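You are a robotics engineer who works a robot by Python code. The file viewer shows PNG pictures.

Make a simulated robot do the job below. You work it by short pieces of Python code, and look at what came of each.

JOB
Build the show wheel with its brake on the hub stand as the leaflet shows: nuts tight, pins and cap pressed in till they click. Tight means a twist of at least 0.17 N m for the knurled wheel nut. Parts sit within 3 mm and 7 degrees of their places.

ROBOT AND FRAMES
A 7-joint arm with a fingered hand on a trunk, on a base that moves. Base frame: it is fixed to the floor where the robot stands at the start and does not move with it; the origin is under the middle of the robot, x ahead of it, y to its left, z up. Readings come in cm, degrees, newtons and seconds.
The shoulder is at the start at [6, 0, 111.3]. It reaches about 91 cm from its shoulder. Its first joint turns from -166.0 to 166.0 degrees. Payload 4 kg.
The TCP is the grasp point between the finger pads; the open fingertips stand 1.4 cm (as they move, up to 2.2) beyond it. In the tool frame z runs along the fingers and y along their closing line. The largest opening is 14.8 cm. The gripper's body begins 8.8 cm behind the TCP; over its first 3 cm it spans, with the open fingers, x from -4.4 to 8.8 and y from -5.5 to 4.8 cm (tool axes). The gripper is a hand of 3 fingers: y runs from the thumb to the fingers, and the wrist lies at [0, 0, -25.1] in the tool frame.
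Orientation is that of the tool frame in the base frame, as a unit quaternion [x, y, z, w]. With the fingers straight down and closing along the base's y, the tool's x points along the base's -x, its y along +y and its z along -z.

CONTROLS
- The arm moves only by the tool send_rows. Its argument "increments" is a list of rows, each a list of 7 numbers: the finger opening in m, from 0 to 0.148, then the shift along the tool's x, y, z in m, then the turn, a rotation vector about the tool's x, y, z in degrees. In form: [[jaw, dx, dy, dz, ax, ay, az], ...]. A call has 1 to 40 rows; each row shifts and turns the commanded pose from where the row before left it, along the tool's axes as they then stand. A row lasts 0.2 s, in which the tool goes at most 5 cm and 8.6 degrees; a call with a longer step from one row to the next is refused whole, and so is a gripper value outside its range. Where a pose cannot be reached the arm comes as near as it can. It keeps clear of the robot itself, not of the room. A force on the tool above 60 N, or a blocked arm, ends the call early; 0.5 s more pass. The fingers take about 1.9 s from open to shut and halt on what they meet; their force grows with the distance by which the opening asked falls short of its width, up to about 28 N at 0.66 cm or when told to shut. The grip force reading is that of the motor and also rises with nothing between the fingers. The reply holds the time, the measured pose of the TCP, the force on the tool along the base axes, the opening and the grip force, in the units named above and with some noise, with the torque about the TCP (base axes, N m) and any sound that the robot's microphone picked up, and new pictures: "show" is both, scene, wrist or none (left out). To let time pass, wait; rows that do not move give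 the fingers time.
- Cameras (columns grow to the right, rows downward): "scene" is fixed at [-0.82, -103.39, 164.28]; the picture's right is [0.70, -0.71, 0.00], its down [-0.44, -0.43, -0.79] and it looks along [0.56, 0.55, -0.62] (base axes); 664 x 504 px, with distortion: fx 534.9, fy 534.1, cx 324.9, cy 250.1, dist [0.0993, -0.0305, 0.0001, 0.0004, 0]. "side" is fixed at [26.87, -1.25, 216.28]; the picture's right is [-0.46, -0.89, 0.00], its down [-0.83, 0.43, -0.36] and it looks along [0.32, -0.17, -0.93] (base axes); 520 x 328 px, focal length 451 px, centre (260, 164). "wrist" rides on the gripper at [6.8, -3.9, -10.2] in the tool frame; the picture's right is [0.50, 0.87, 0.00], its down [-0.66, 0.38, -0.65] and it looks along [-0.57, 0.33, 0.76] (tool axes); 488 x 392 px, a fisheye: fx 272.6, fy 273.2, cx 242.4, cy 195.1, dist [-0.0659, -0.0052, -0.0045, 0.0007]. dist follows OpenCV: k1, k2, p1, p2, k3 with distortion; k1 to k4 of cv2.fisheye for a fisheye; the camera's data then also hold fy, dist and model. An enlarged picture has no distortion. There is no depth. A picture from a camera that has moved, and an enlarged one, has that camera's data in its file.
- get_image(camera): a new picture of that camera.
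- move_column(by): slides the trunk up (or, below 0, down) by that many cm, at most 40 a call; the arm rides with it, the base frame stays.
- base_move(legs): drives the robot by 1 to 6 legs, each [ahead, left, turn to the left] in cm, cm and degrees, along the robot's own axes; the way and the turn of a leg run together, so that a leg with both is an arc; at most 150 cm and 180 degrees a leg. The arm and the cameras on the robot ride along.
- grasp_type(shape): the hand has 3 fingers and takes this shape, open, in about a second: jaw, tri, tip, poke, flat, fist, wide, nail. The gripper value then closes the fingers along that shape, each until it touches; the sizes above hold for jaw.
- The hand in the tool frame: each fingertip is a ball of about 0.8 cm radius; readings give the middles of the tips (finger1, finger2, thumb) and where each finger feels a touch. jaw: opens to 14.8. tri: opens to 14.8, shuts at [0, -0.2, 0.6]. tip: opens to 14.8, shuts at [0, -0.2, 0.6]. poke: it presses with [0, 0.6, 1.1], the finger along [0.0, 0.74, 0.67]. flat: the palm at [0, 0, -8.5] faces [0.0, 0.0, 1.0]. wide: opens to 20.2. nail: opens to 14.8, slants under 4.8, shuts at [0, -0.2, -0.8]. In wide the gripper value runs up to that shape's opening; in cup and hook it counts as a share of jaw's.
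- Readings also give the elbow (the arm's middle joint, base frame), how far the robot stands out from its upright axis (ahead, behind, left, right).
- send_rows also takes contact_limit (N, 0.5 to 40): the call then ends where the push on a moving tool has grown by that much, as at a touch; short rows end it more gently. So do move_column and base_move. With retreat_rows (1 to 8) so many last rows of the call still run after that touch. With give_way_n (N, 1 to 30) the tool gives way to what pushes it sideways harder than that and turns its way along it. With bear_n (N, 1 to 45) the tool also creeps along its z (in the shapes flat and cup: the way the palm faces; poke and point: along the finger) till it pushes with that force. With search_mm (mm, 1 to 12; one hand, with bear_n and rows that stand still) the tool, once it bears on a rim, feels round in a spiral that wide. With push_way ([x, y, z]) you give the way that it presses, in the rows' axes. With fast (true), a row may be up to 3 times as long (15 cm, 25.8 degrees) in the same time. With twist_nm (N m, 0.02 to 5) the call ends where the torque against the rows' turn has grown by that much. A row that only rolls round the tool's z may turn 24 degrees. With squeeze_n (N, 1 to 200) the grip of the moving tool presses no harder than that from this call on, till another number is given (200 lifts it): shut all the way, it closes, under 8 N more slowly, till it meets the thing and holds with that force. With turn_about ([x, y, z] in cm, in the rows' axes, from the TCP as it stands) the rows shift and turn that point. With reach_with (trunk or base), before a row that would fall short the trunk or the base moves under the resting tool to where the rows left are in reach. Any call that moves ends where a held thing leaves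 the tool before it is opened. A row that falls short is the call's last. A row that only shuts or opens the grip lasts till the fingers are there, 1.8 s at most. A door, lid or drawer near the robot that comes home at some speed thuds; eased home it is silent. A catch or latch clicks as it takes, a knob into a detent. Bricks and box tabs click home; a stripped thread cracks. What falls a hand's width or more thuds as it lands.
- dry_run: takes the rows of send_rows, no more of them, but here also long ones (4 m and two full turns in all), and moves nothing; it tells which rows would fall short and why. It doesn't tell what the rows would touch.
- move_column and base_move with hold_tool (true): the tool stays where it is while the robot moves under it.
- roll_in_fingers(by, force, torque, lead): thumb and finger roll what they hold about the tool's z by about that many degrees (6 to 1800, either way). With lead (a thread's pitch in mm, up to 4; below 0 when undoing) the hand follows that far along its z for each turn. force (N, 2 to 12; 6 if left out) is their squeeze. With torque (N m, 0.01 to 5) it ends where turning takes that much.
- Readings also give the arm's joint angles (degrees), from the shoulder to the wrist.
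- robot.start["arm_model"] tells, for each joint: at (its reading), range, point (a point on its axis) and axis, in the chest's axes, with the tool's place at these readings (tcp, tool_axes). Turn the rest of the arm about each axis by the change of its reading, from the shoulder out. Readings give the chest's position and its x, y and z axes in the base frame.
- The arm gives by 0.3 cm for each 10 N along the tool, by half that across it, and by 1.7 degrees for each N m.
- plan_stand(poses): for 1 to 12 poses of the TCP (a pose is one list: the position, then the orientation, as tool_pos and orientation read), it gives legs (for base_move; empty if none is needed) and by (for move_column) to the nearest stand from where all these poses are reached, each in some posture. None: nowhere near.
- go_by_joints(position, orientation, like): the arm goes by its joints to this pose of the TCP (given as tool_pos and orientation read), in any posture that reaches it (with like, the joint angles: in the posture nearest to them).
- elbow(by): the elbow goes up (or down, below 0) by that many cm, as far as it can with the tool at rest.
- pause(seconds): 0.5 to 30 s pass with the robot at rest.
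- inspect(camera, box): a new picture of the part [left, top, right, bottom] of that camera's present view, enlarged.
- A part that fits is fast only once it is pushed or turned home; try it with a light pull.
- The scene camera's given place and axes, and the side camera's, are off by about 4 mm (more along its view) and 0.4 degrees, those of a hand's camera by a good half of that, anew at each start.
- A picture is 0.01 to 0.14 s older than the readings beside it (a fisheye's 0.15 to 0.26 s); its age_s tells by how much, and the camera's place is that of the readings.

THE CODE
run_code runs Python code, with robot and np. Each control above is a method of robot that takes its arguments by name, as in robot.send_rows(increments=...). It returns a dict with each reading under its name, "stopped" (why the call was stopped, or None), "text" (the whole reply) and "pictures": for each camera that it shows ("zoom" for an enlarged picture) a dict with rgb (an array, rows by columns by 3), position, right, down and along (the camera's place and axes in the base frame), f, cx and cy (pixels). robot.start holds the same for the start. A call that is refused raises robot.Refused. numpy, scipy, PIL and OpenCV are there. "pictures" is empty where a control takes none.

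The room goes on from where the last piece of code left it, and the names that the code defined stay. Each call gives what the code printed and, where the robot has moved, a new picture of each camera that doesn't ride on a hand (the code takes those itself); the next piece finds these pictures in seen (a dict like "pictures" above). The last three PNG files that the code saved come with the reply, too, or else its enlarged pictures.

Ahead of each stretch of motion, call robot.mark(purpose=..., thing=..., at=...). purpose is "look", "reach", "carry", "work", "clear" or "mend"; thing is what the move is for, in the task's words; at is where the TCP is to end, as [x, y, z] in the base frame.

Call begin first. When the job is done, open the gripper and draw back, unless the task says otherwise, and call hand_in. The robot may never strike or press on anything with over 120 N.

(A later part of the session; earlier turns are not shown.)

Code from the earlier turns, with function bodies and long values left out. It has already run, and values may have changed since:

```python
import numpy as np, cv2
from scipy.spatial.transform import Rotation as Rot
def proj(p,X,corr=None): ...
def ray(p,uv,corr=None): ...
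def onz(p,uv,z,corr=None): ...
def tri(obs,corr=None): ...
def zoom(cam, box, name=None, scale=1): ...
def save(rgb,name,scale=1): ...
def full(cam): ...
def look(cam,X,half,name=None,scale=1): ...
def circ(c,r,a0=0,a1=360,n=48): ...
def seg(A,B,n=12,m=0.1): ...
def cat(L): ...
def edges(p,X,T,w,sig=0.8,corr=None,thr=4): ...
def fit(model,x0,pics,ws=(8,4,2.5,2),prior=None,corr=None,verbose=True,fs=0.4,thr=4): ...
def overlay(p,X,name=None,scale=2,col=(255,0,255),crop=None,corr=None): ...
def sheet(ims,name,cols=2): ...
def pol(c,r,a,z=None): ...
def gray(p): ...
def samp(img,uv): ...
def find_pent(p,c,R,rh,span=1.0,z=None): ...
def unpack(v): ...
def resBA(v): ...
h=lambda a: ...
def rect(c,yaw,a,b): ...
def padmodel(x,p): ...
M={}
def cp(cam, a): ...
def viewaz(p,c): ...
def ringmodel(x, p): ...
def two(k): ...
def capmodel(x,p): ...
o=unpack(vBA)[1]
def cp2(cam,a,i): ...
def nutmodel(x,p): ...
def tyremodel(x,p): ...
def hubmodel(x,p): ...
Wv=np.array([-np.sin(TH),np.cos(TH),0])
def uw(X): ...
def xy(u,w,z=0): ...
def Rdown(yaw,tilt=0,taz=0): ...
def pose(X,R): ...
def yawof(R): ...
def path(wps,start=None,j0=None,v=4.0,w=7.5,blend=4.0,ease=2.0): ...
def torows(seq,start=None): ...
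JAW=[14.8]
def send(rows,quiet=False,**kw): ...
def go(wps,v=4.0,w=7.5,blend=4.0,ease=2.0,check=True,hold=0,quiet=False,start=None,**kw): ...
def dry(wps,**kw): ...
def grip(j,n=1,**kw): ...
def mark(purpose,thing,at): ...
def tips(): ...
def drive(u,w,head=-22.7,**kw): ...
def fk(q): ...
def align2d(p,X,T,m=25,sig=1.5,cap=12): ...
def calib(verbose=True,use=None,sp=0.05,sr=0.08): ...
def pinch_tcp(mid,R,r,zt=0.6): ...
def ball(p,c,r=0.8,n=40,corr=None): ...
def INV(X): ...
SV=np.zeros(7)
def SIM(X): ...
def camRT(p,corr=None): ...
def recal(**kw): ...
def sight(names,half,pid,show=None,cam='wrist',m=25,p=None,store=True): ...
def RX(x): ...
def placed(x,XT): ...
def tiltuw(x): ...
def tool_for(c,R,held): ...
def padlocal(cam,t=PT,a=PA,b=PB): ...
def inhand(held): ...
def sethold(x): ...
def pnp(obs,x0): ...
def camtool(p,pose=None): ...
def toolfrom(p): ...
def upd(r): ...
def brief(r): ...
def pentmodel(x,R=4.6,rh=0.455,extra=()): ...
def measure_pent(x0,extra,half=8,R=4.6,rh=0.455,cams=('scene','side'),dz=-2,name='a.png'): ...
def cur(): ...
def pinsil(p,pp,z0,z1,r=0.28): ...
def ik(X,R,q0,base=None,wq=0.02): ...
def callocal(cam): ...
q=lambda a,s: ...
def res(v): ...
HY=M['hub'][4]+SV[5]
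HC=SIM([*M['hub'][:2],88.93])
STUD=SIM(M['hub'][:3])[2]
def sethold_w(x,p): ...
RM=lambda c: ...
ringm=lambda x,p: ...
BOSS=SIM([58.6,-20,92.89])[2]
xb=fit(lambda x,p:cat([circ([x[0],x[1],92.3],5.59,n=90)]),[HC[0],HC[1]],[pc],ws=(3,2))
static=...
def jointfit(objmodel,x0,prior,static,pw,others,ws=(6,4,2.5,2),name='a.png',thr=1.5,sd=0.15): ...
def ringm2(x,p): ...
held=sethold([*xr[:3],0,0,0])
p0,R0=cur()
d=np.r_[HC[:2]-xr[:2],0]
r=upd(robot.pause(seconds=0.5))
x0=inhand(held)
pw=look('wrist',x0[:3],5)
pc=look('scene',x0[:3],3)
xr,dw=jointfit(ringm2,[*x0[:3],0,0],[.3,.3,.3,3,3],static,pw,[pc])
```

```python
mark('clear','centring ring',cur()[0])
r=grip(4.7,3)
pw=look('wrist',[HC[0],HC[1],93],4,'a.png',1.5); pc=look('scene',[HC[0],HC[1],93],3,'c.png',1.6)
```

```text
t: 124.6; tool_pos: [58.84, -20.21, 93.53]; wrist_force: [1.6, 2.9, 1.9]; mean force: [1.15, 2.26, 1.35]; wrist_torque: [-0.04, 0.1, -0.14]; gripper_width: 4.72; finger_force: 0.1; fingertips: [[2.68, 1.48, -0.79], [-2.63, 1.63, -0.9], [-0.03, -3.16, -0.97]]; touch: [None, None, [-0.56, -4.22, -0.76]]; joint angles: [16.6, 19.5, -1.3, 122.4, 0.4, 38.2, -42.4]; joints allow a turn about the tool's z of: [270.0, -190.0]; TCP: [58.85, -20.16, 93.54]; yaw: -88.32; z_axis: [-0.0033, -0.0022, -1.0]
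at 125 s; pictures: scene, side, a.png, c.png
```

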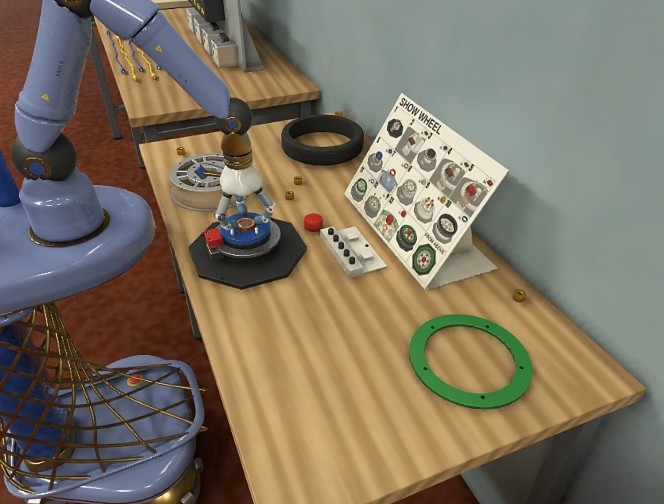

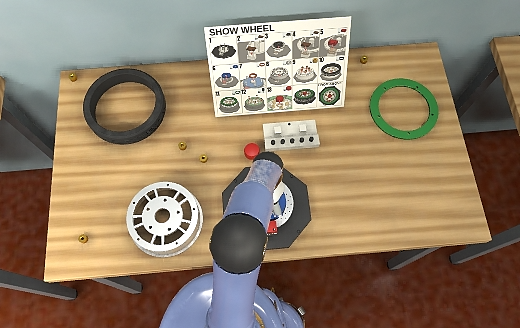

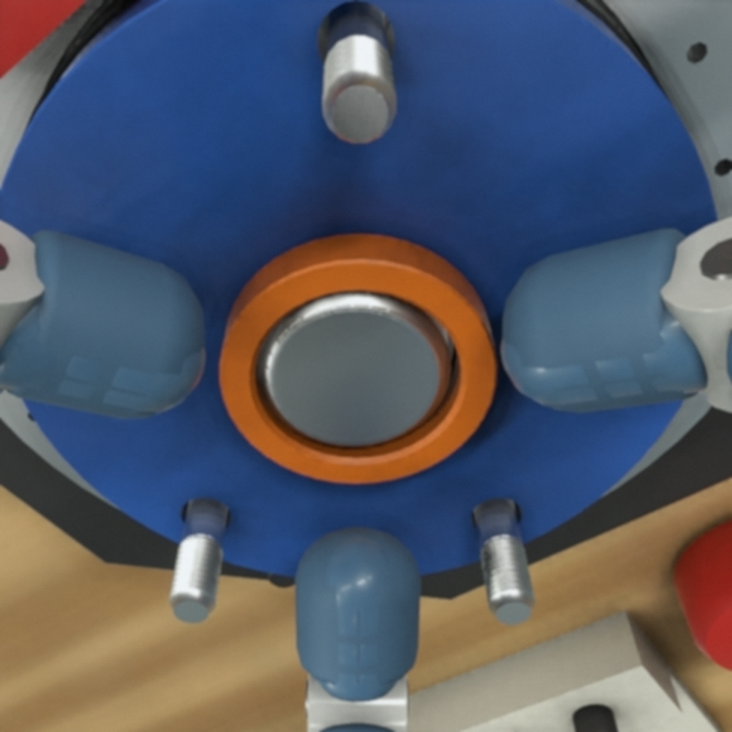

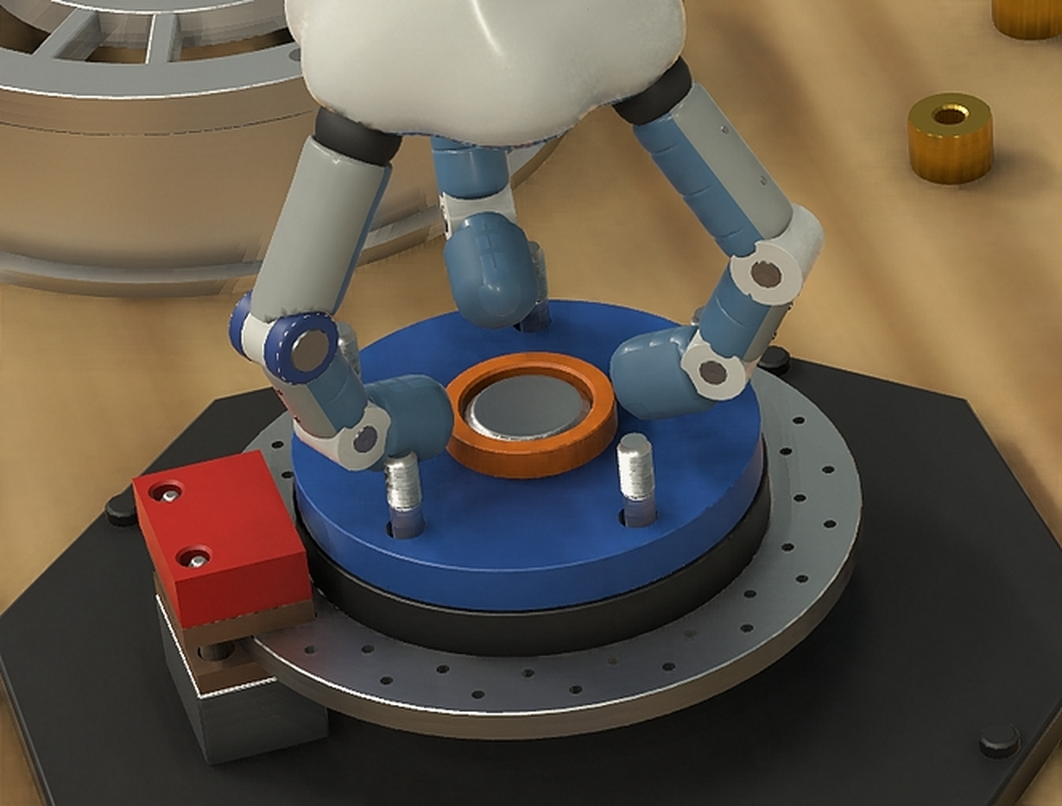

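```python
rc=SIM([*M['rim'][:2],90.97]); rph=o['rimS'][2]+SV[5]
pr=[look('side',rc,11),look('scene',rc,11)]
def spokes(x,p):
    L=[]
    for k in range(5):
        for sg in (1,-1):
            a=np.radians(rph+36+72*k+sg*x[0]); e=np.array([np.cos(a),np.sin(a),0]); n=np.array([-e[1],e[0],0])
            for s in (1,-1): L.append(seg(rc+e*6.0+n*s*x[1],rc+e*8.2+n*s*x[1],6))
    return cat(L)
xs_=fit(spokes,[9.5,0.25],pr[:1],ws=(4,3,2))
xr_=fit(lambda x,p:pentmodel([*x,0,0],extra=[(10.2,-0.03,72),(2.2,0,24)]),[*rc,rph],pr,ws=(3,2),prior=[1,1,1,5]); print(rc,rph)
sheet([overlay(pr[0],spokes(xs_,0)[0],scale=2)],'a.png',1)
for r_ in (5.81,6.45,7.1): print(r_,2*(r_*np.sin(np.radians(xs_[0]))-xs_[1]))
```

```text
[10.998  0.312] [('side', 120, 120, 0.28)]
[69.131  8.165 91.129 38.355] [('side', 195, 196, 0.2), ('scene', 143, 196, 0.2)]
[69.114  8.17  91.109] 38.36863414524133
5.81 1.5929356340231082
6.45 1.8371183403574831
7.1 2.0851164014783317
at 125 s; pictures: a.png
```

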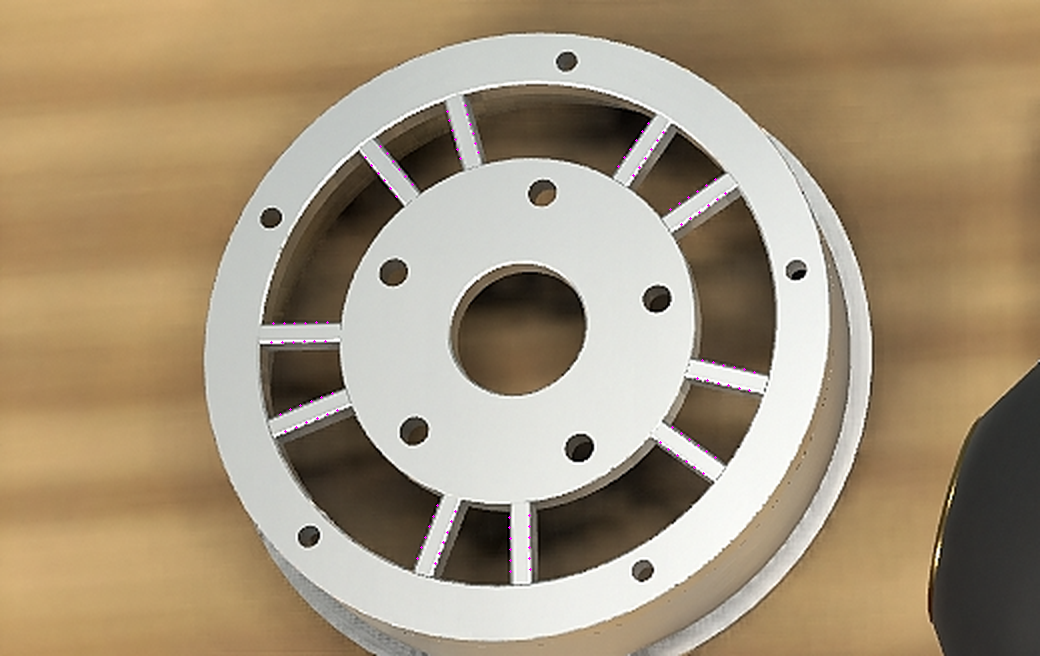

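```python
p0,R0=cur()
mark('clear','centring ring',xy(61,12,99))
r=go([(p0+[0,0,3],R0),(xy(61,14,99),Rdown(-82))],v=3.5,quiet=True)
r=upd(robot.grasp_type(shape='jaw')); JAW[0]=14.8
rc=xr_[:3].copy(); rph=xr_[3]
Rg=Rdown(-64.65-((HY+72)-rph)); print(yawof(Rg))
hov=rc+[0,0,1.9]
mark('reach','rim',rc)
r=go([(hov+[0,0,4],Rg,12.6),(hov,Rg,12.6)],v=3.2,hold=3)
pw=look('wrist',rc,9)
xw=fit(lambda x,p:pentmodel(x,rh=0.45,extra=[(2.2,0,30)]),[*rc,rph,0,0],[pw],ws=(5,3,2),prior=[1,1,1,5,5,5],thr=1.5)
print(toolfrom(pw)[0],yawof(toolfrom(pw)[1]))
overlay(pw,pentmodel(xw)[0],'a.png',2); pc=look('scene',rc,9,'c.png',1.5)
```

```text
-75.64732811856229
t: 129.9; tool_pos: [69.08, 8.18, 93.0]; wrist_force: [-0.2, -0.5, 0.3]; mean force: [-0.13, -0.38, -0.31]; wrist_torque: [-0.01, -0.01, -0.02]; gripper_width: 12.54; finger_force: 0.0; fingertips: [[6.17, 3.5, 0.55], [-6.1, 3.5, 0.56], [-0.02, -7.1, 0.63]]; joint angles: [-16.8, 22.5, 13.6, 119.7, -8.1, 38.5, -1.2]; joints allow a turn about the tool's z of: [240.0, -220.0]; TCP: [69.13, 8.21, 93.0]; yaw: -75.81; z_axis: [0.0018, 0.0023, -1.0]
[69.093  8.126 91.058 38.317 -0.197 -0.064] [('wrist', 130, 130, 0.39)]
[69.185  8.235 92.991] -75.83195211350115
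at 130 s; pictures: scene, side, a.png, c.png
```

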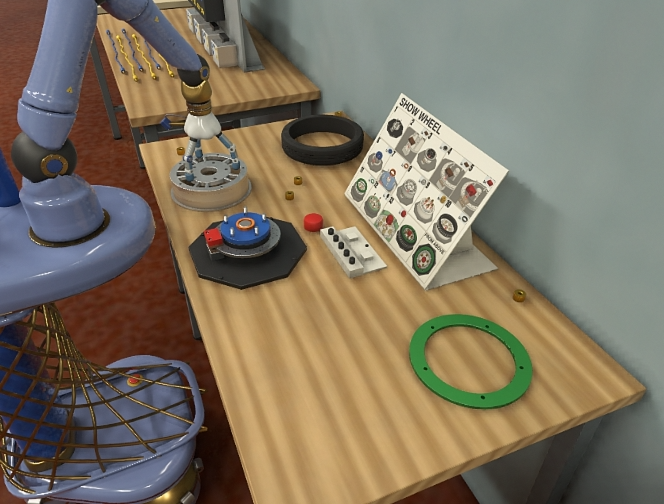

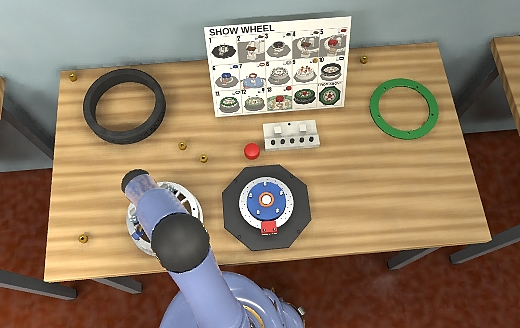

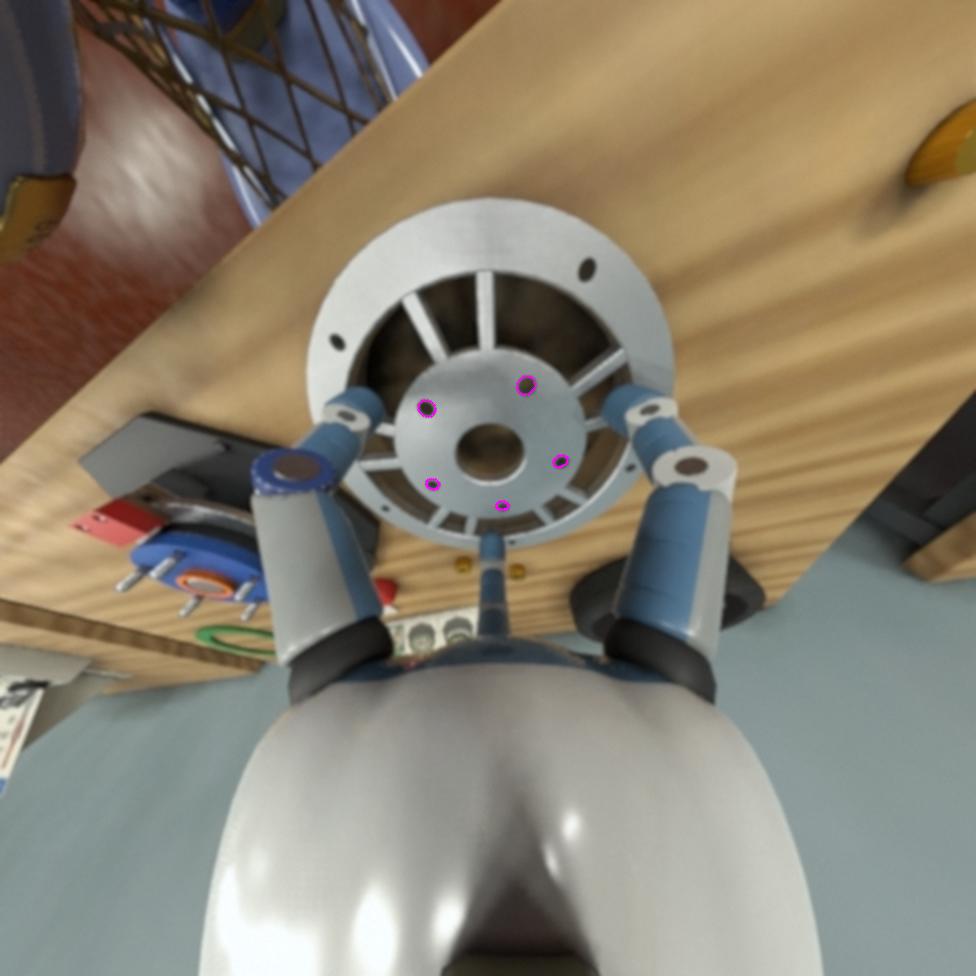

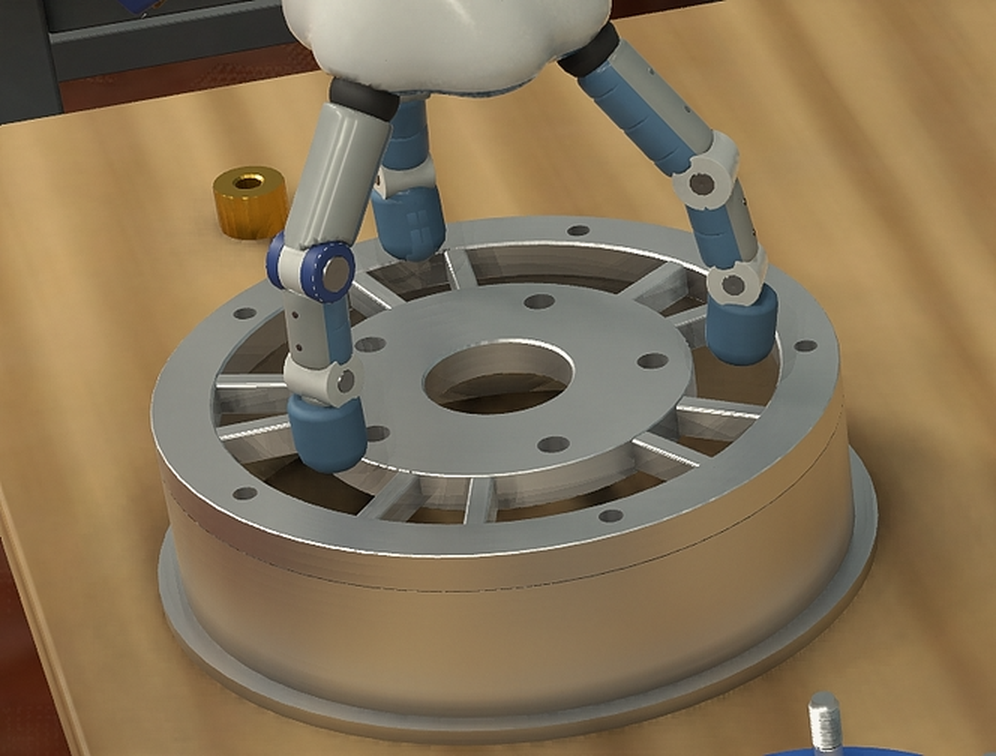

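```python
p0,R0=cur(); d=np.array([-0.06,-0.08,0])
r=go([(p0+d+[0,0,-0.3],Rg),(p0+d+[0,0,-1.88],Rg)],v=0.4,blend=0.1,contact_limit=5)
if not r['stopped']: r=grip(10.0,3,squeeze_n=27)
W=full('wrist'); save(W['rgb'],'b.png',2); pc=look('scene',rc,9,'c.png',1.5)
```

```text
t: 131.8; tool_pos: [68.87, 8.06, 91.38]; wrist_force: [0.0, -0.8, 0.2]; wrist_torque: [0.0, 0.01, 0.02]; gripper_width: 12.53; finger_force: 0.0; fingertips: [[6.17, 3.5, 0.55], [-6.1, 3.56, 0.6], [-0.02, -7.1, 0.63]]; joint angles: [-17.2, 24.5, 12.9, 120.6, -9.0, 35.6, -0.6]; joints allow a turn about the tool's z of: [240.0, -220.0]; TCP: [68.93, 8.07, 91.3]; yaw: -75.83; z_axis: [0.0024, 0.0023, -1.0]
t: 133.2; tool_pos: [69.07, 8.07, 91.35]; wrist_force: [-0.7, -0.4, 1.3]; mean force: [0.1, -0.31, 0.4]; wrist_torque: [0.0, 0.0, -0.01]; gripper_width: 11.0; finger_force: 27.3; fingertips: [[5.47, 3.22, 0.76], [-5.41, 3.1, 0.72], [-0.06, -6.21, 0.69]]; touch: [[5.16, 2.94, 0.71], [-4.93, 2.91, 0.72], [-0.07, -5.77, 0.49]]; joint angles: [-17.2, 24.4, 12.9, 120.6, -9.0, 35.7, -0.6]; joints allow a turn about the tool's z of: [240.0, -220.0]; TCP: [69.07, 8.1, 91.38]; yaw: -75.8; z_axis: [0.0025, 0.0019, -1.0]
at 133 s; pictures: scene, side, b.png, c.png
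```

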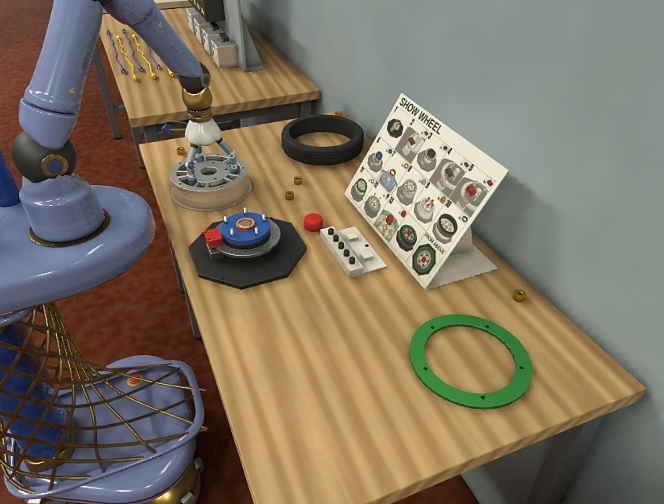

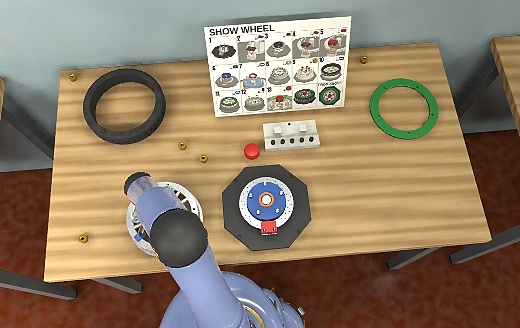

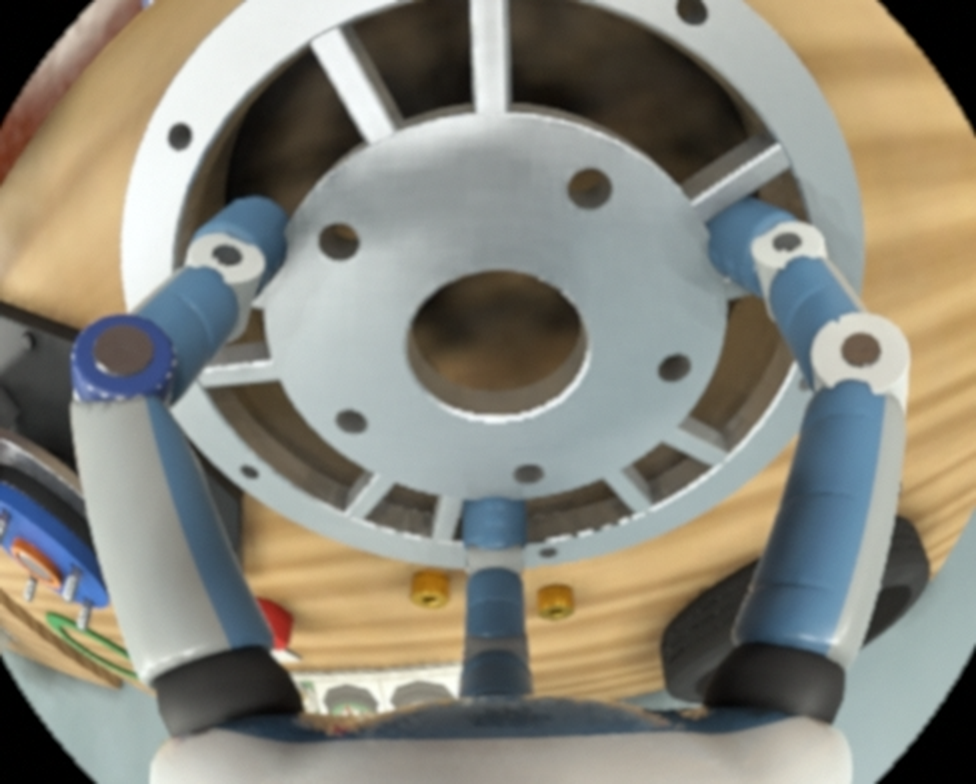

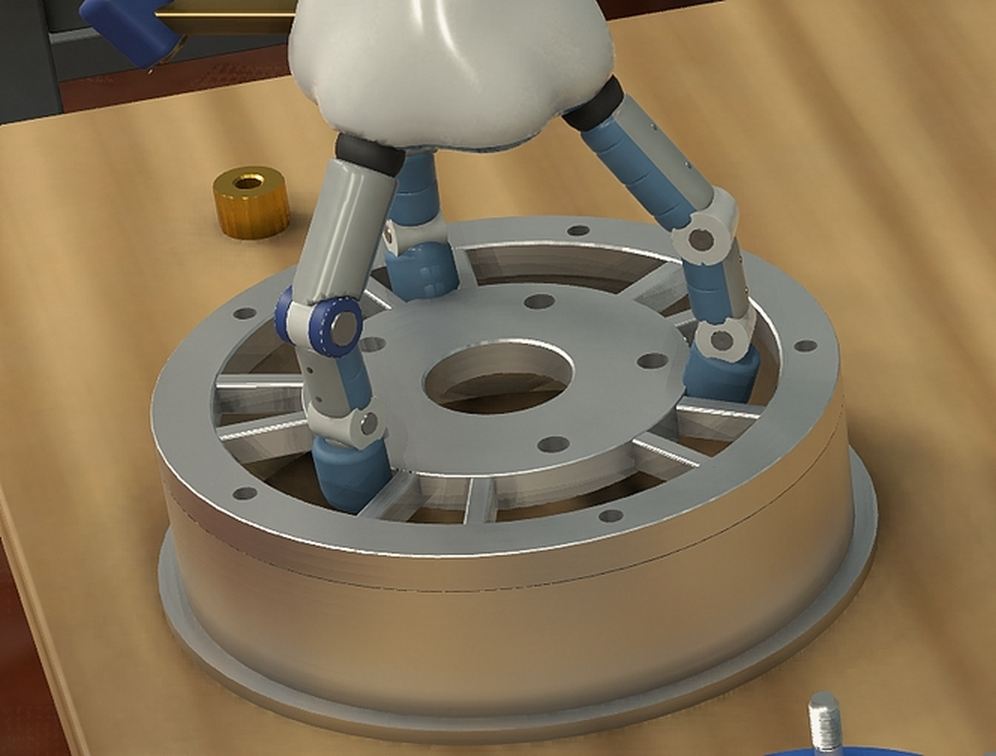

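```python
p0,R0=cur(); held=sethold([*rc,rph,0,0])
tg,Rt=tool_for([HC[0],HC[1],STUD+5.97+0.8],Rot.from_euler('z',HY+72,degrees=True),held); print(tg)
mark('carry','rim',tg)
r=go([(p0+[0,0,3],R0)],v=1.0,hold=2)
pw=look('wrist',inhand(held)[:3],6)
xw=fit(lambda x,p:pentmodel(x,rh=0.45,extra=[(2.2,0,30)]),inhand(held),[pw],ws=(6,3,2),prior=[1,1,1,5,5,5],thr=1.5)
held=sethold_w(xw,pw); print(held[0])
if r.get('touch') and all(r['touch']) and held[0][2]<0.55:
    p0,R0=cur(); tg,Rt=tool_for([HC[0],HC[1],STUD+5.97+0.8],Rot.from_euler('z',HY+72,degrees=True),held)
    r=go([(np.r_[p0[:2],tg[2]+1],R0),(tg+[0,0,1]+3*Wv,Rt),(tg,Rt)],v=2.6,blend=3,hold=3)
    ER=[(10.2,-0.03,90),(2.2,0,24)]+[]
    xs=measure_pent(inhand(held),ER,half=12,dz=-1)
```

```text
[ 58.894 -20.196 101.535]
t: 134.7; tool_pos: [69.16, 8.13, 94.27]; wrist_force: [-0.4, -0.7, -11.8]; mean force: [-0.08, 0.24, -11.56]; wrist_torque: [-0.01, 0.01, 0.03]; gripper_width: 10.94; finger_force: 26.7; fingertips: [[5.45, 3.06, 0.72], [-5.41, 3.1, 0.72], [0.03, -6.29, 0.64]]; touch: [[5.13, 2.95, 0.7], [-4.92, 2.92, 0.75], [0.01, -5.84, 0.48]]; joint angles: [-16.2, 20.6, 14.1, 119.3, -7.4, 40.8, -2.3]; joints allow a turn about the tool's z of: [240.0, -220.0]; TCP: [69.1, 8.12, 94.35]; yaw: -75.3; z_axis: [-0.0003, 0.0019, -1.0]
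[68.999  8.159 94.156 39.204  0.181  0.244] [('wrist', 130, 130, 0.18)]
[ 0.055 -0.037  0.272]
t: 138.9; tool_pos: [58.96, -20.25, 101.65]; wrist_force: [0.1, 0.6, -11.0]; mean force: [-0.11, 0.18, -12.26]; wrist_torque: [0.02, 0.01, 0.01]; gripper_width: 10.94; finger_force: 27.1; fingertips: [[5.45, 3.06, 0.72], [-5.26, 3.01, 0.7], [0.03, -6.29, 0.64]]; touch: [[5.09, 2.8, 0.78], [-4.92, 2.89, 0.66], [-0.01, -5.84, 0.55]]; joint angles: [15.6, 10.3, -2.2, 117.8, 0.2, 51.6, -65.3]; joints allow a turn about the tool's z of: [300.0, -110.0]; TCP: [58.97, -20.15, 101.65]; yaw: -65.26; z_axis: [0.0008, -0.0056, -1.0]
[ 58.962 -20.054 101.214  49.356  -0.399  -0.038] [('scene', 206, 214, 0.21), ('side', 115, 214, 0.36)]
off [0.016 0.071] yaw 0.0 tilt [-0.4  -0.04]
at 139 s; pictures: scene, side, a.png
```

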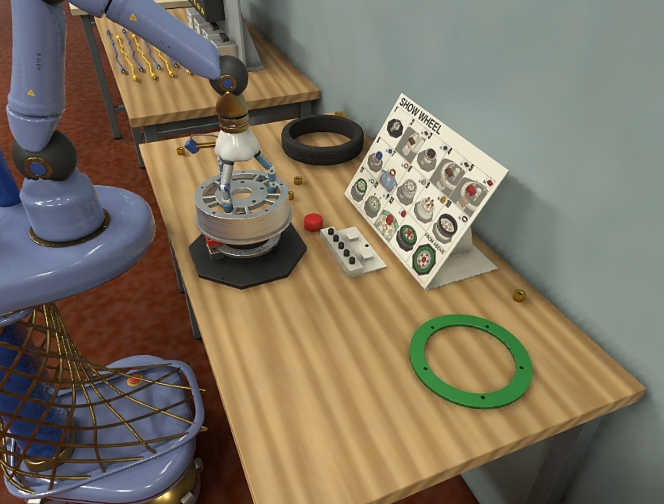

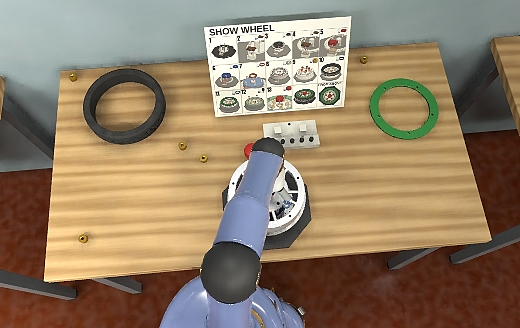

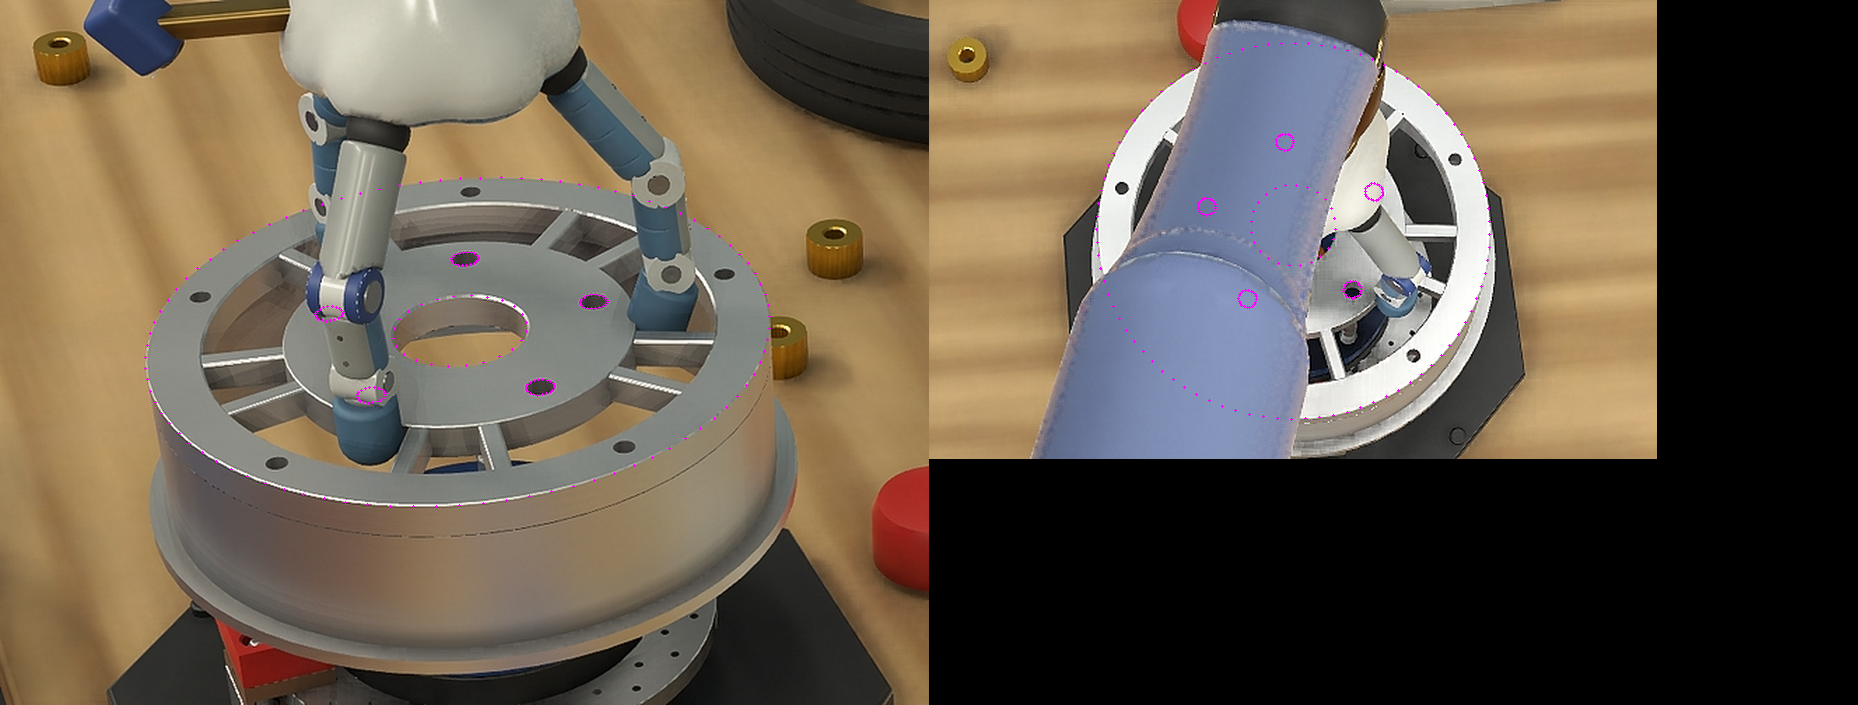

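```python
held=sethold(xs); p0,R0=cur(); d=np.r_[HC[:2]-xs[:2],96.15-xs[2]]
R1=Rot.from_rotvec(np.radians([0.35,0,0]))*R0
mark('carry','rim',[p0[0],p0[1],93.9])
r=go([(p0+d,R1)],v=0.5,contact_limit=8)
r=upd(robot.pause(seconds=0.5))
xs=measure_pent(inhand(held),ER,half=12,dz=-1)
```

```text
t: 142.0; tool_pos: [58.93, -20.19, 96.49]; wrist_force: [1.0, -0.1, -12.6]; wrist_torque: [0.01, 0.0, 0.02]; gripper_width: 10.93; finger_force: 27.0; fingertips: [[5.53, 2.98, 0.73], [-5.31, 2.97, 0.78], [0.03, -6.29, 0.64]]; touch: [[5.0, 2.78, 0.78], [-5.05, 2.85, 0.72], [-0.09, -5.84, 0.51]]; joint angles: [16.1, 15.9, -2.0, 121.1, 0.9, 43.0, -66.2]; joints allow a turn about the tool's z of: [290.0, -160.0]; TCP: [58.98, -20.16, 96.49]; yaw: -65.24; z_axis: [-0.0007, 0.0001, -1.0]
[ 58.875 -20.116  96.043  49.254   0.008   0.111] [('scene', 201, 214, 0.2), ('side', 156, 214, 0.36)]
off [-0.071  0.009] yaw -0.1 tilt [0.01 0.11]
at 142 s; pictures: scene, side, a.png
```

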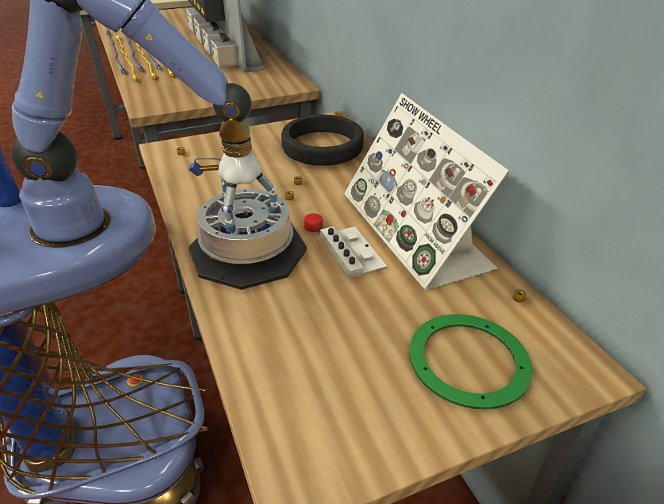

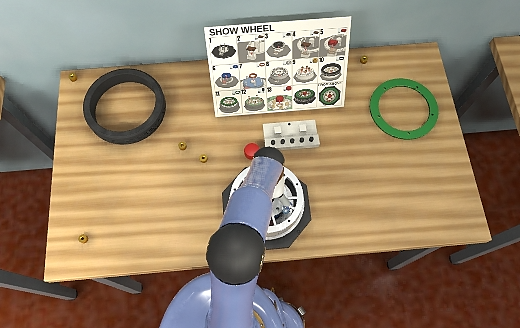

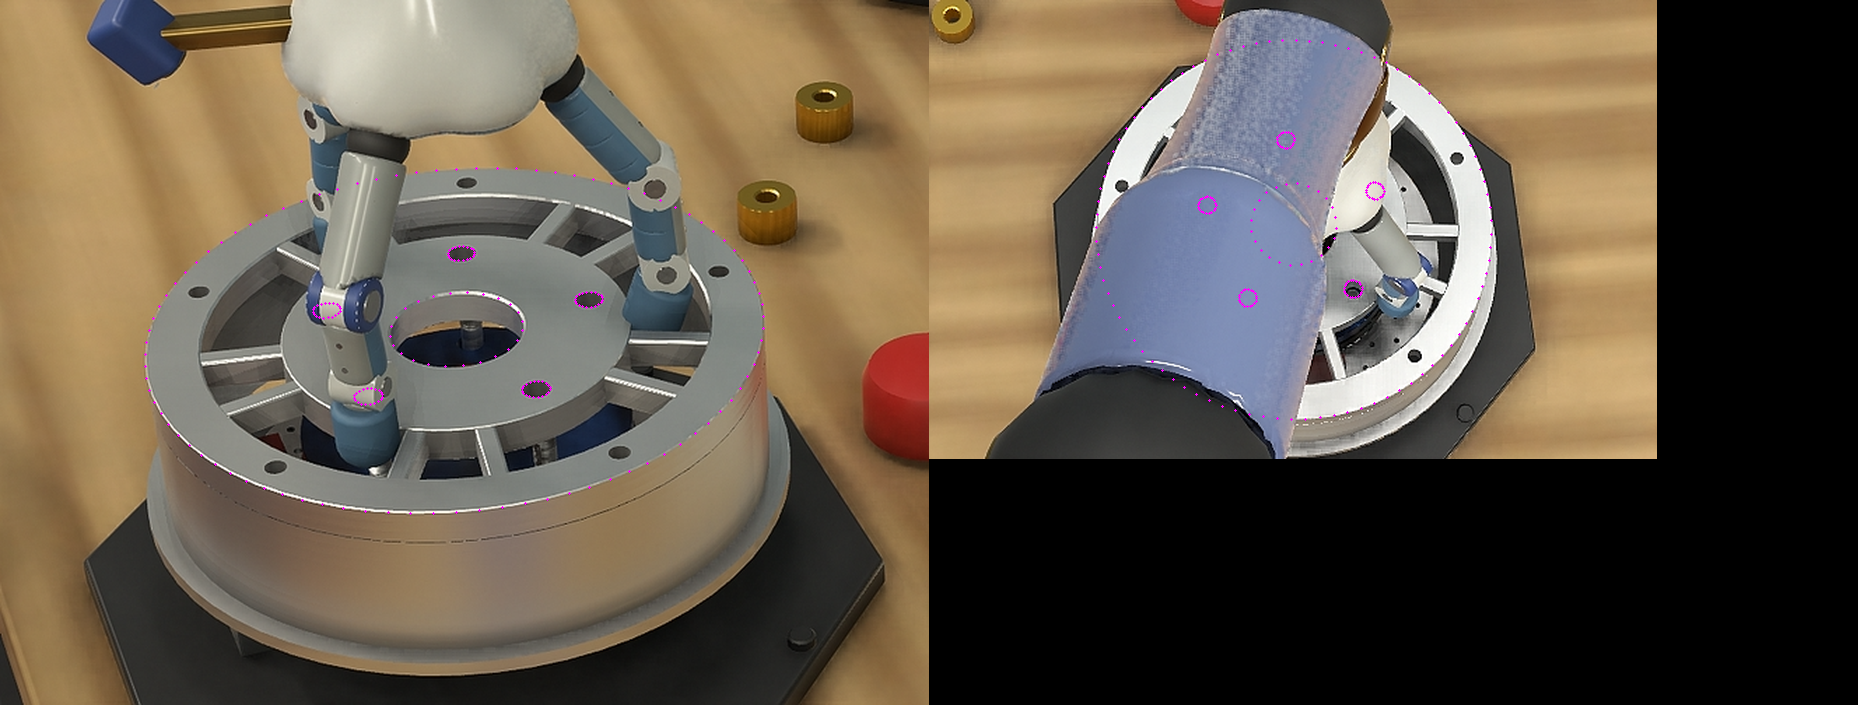

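```python
held=sethold(xs); p0,R0=cur(); d=np.r_[HC[:2]-xs[:2],0]
r=go([(p0+d+[0,0,-0.2],R0),(p0+d+[0,0,-2.9],R0)],v=0.35,blend=0.1,contact_limit=13)
xs=measure_pent(inhand(held),ER,half=12,dz=-1)
```

```text
stopped: stopped in row 11: the force on the tool changed by as much as was asked; the commanded pose now lies on the row's line, as far along as the tool got; t: 145.3; tool_pos: [58.84, -20.16, 94.87]; wrist_force: [-1.1, 0.2, 0.6]; wrist_torque: [-0.02, -0.07, 0.0]; gripper_width: 6.42; finger_force: 25.0; fingertips: [[2.99, 1.69, 0.37], [-3.01, 1.63, 0.35], [-0.02, -3.81, 0.44]]; joint angles: [16.1, 18.0, -1.9, 121.8, 1.0, 40.0, -66.1]; joints allow a turn about the tool's z of: [290.0, -160.0]; stopped in row 11: the force on the tool changed by as much as was asked; the commanded pose now lies on the row's line, as far along as the tool got; TCP: [58.92, -20.14, 94.61]; yaw: -65.26; z_axis: [0.0016, -0.0012, -1.0]
[ 58.863 -20.096  94.043  51.839   0.312   1.679] [('scene', 112, 214, 0.94), ('side', 130, 214, 0.51)]
off [-0.083  0.029] yaw 2.49 tilt [0.31 1.68]
at 146 s; pictures: scene, side, a.png
```

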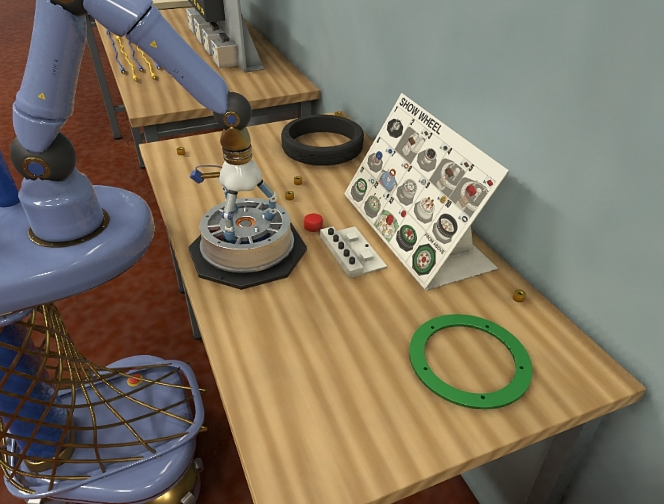

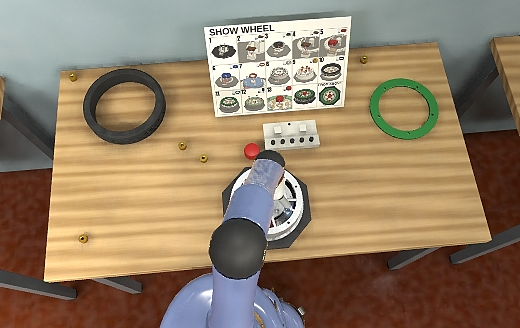

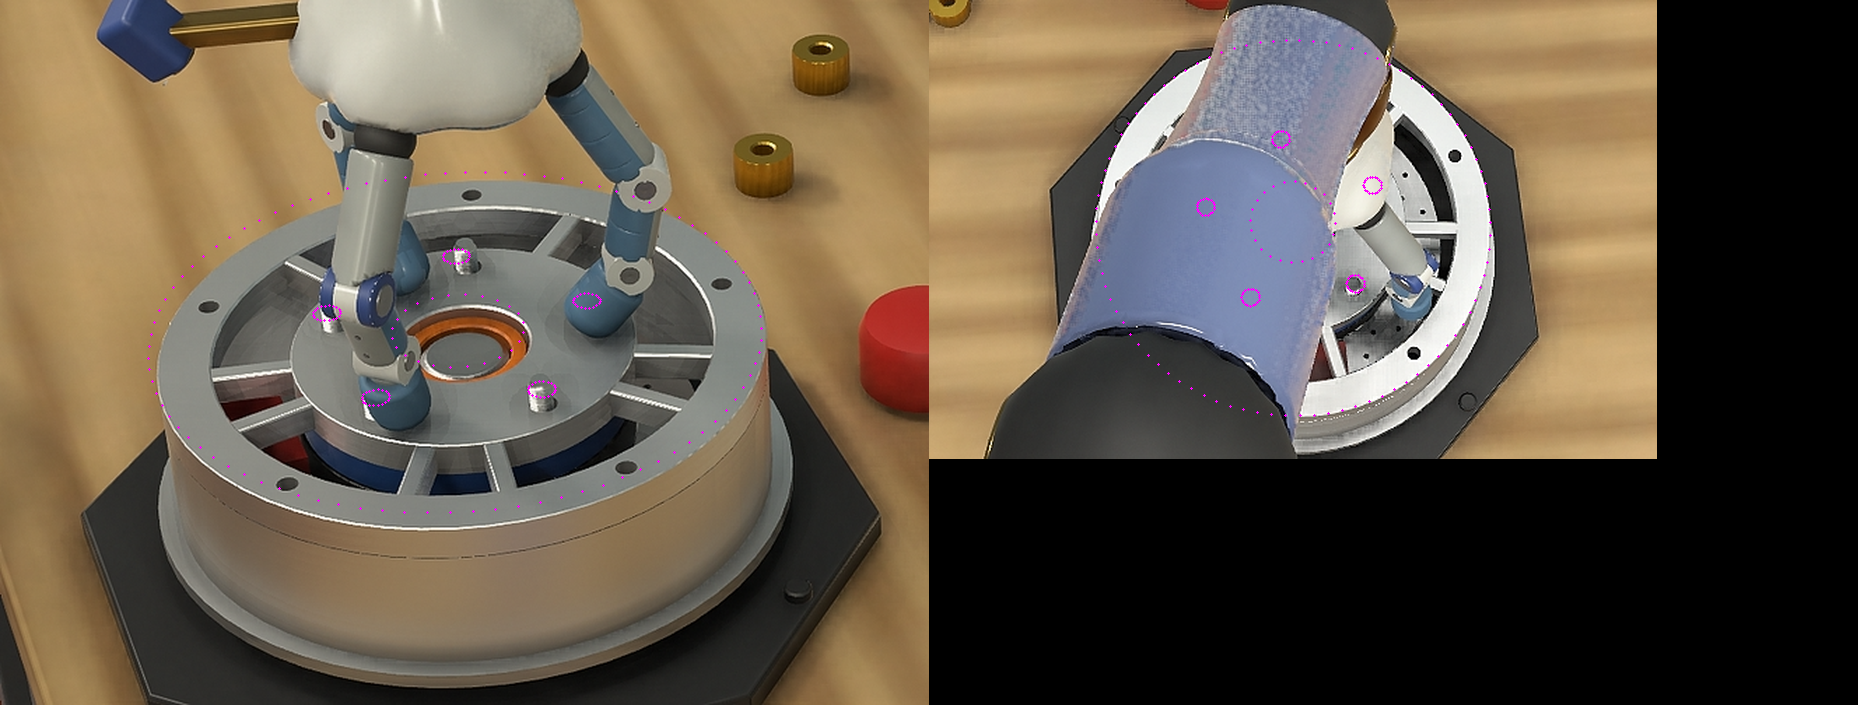

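```python
p0,R0=cur(); JAW[0]=6.4
nB=SIM(M['nutB'][:3])
mark('clear','rim',xy(70,14,99))
r=go([(p0+[0,0,3],R0,6.4),(xy(72,16,98),Rdown(-52.6),6.4)],v=3.5,squeeze_n=10)
r=upd(robot.grasp_type(shape='tip')); JAW[0]=14.8
xs=measure_pent([HC[0],HC[1],93.45,HY+72,0,0],ER,half=12,dz=-1); RIM=xs.copy()
```

```text
t: 148.1; tool_pos: [72.65, -13.0, 97.39]; wrist_force: [-0.2, -0.6, 0.1]; wrist_torque: [0.01, 0.0, 0.01]; gripper_width: 6.3; finger_force: 0.0; fingertips: [[3.38, 1.91, 0.61], [-3.39, 2.06, 0.51], [0.03, -3.99, 0.61]]; joint angles: [3.1, 26.4, 4.6, 102.6, -2.4, 51.4, -57.6]; joints allow a turn about the tool's z of: [280.0, -160.0]; TCP: [72.63, -12.93, 97.35]; yaw: -52.66; z_axis: [-0.0027, 0.0056, -1.0]
[ 58.988 -20.184  93.496  49.4     0.103  -0.023] [('scene', 211, 214, 0.24), ('side', 196, 214, 0.43)]
off [ 0.041 -0.059] yaw 0.05 tilt [ 0.1  -0.02]
at 149 s; pictures: scene, side, a.png
```

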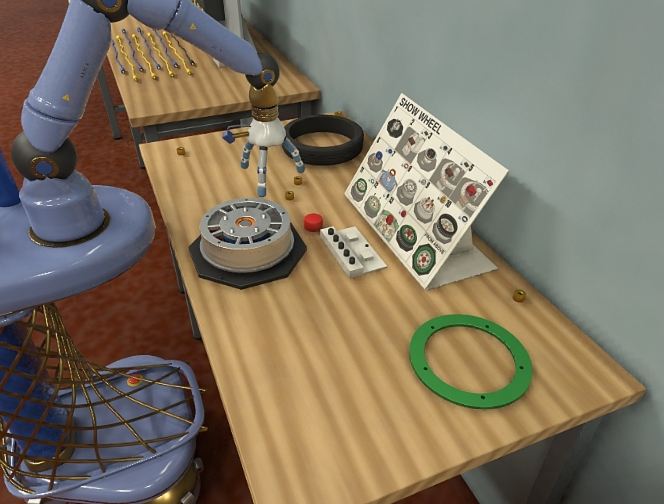

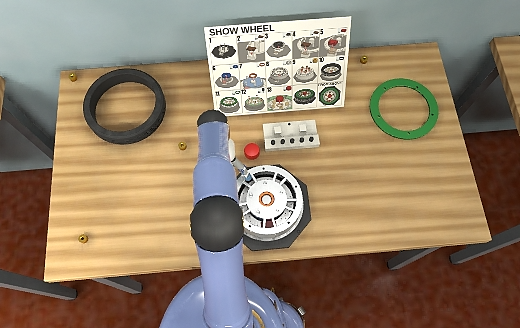

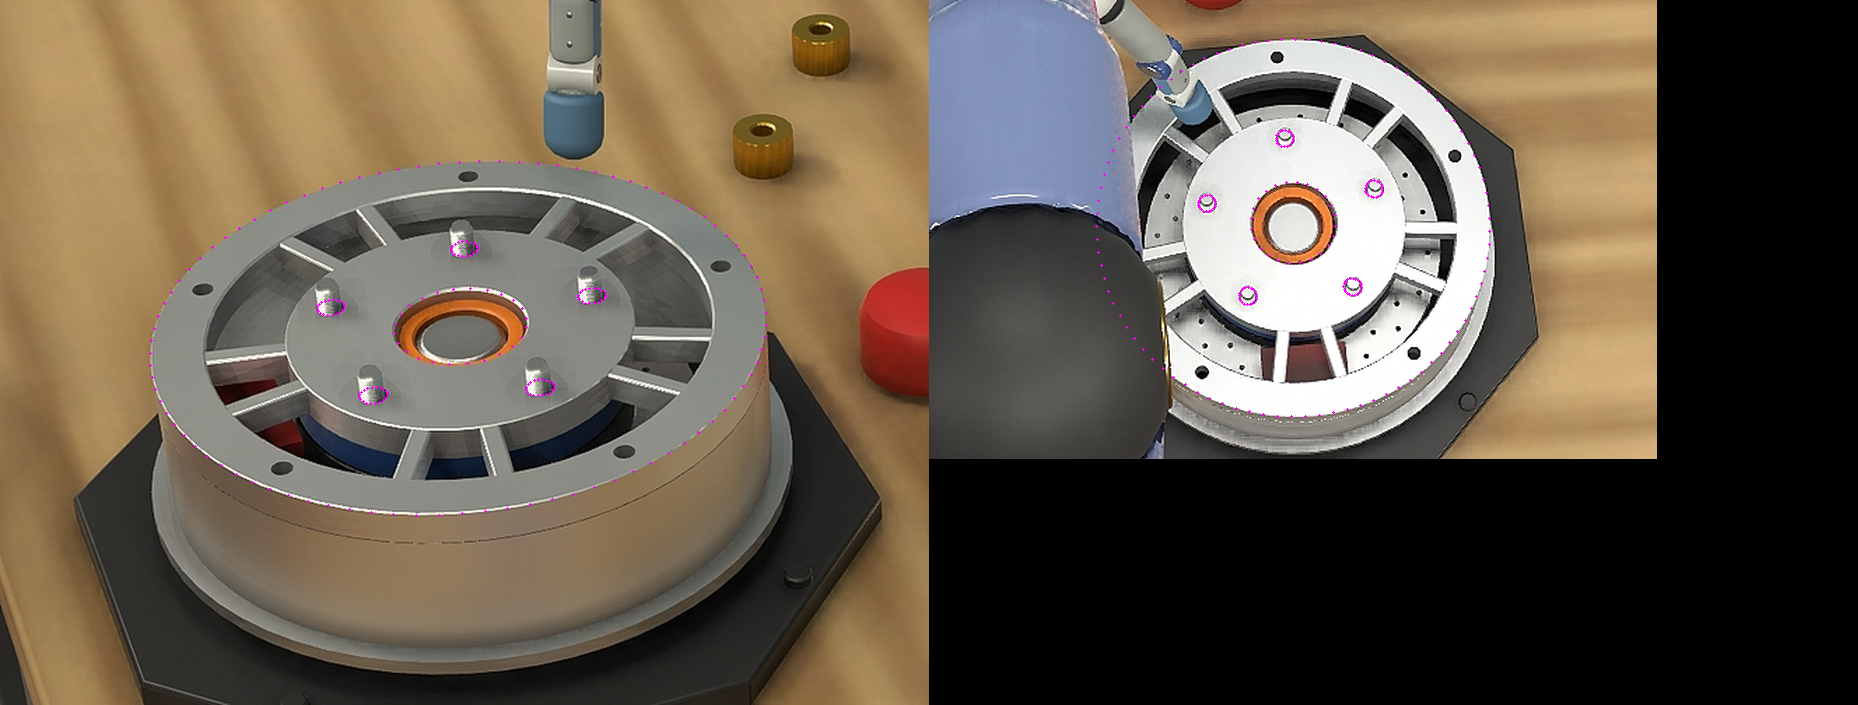

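```python
NR,NH=1.16,1.58
def nutm(x,p,hole=True):
    a=viewaz(p,x); L=[circ([0,0,-0.02],NR,a+95,a+265,n=30),circ([0,0,-NH+0.03],NR,a-60,a+60,n=20)]
    if hole: L.append(circ([0,0,0],0.5,n=20))
    return placed([x[0],x[1],x[2],0,*(x[3:5] if len(x)>3 else (0,0))],cat(L))
def findnut(c,cam,m=30,name=None,half=2.5):
    p=look(cam,c,half); d=align2d(p,*nutm(c,p),m=m)[0]
    x=fit(lambda x,p:nutm([x[0],x[1],c[2]],p),c[:2]+d[:2],[p],ws=(4,3,2))
    if name: overlay(p,nutm([x[0],x[1],c[2]],p)[0],name,1.5)
    return np.r_[x,c[2]],p
def reach_nut(n,Rg,via=()):
    hov=n+[0,0,2.2]
    mark('reach','wheel nut',n+[0,0,0.05])
    r=go(list(via)+[(hov+[0,0,4],Rg,4.2),(hov,Rg,3.8)],v=3.5,hold=3)
    x,p=findnut(n,'wrist',name='a.png'); d=x-toolfrom(p)[0]; print('nut - TCP',d.round(2),'model',(n-cur()[0]).round(2)); return d
nB,_=findnut(nB,'scene'); nB=SIM(M['nutB'][:3])
Rg=Rdown(-52.6)
d=reach_nut(nB,Rg)
```

```text
[ 81.624 -10.073] [('scene', 68, 70, 0.3)]
t: 151.6; tool_pos: [81.59, -10.25, 88.76]; wrist_force: [-0.7, -0.2, -0.2]; mean force: [-0.03, -0.04, -0.2]; wrist_torque: [0.02, -0.03, 0.01]; gripper_width: 4.12; finger_force: 0.1; fingertips: [[2.2, 1.24, 0.59], [-2.16, 1.36, 0.57], [-0.07, -3.12, 0.63]]; joint angles: [-4.0, 45.2, 4.5, 86.0, -4.4, 49.0, -50.0]; joints allow a turn about the tool's z of: [260.0, -150.0]; TCP: [81.62, -10.18, 88.81]; yaw: -52.71; z_axis: [-0.0015, -0.0014, -1.0]
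[ 81.643 -10.011] [('wrist', 68, 70, 0.41)]
nut - TCP [-0.01  0.09 -2.14] model [-0.    0.1  -2.09]
at 152 s; pictures: scene, side, a.png
```

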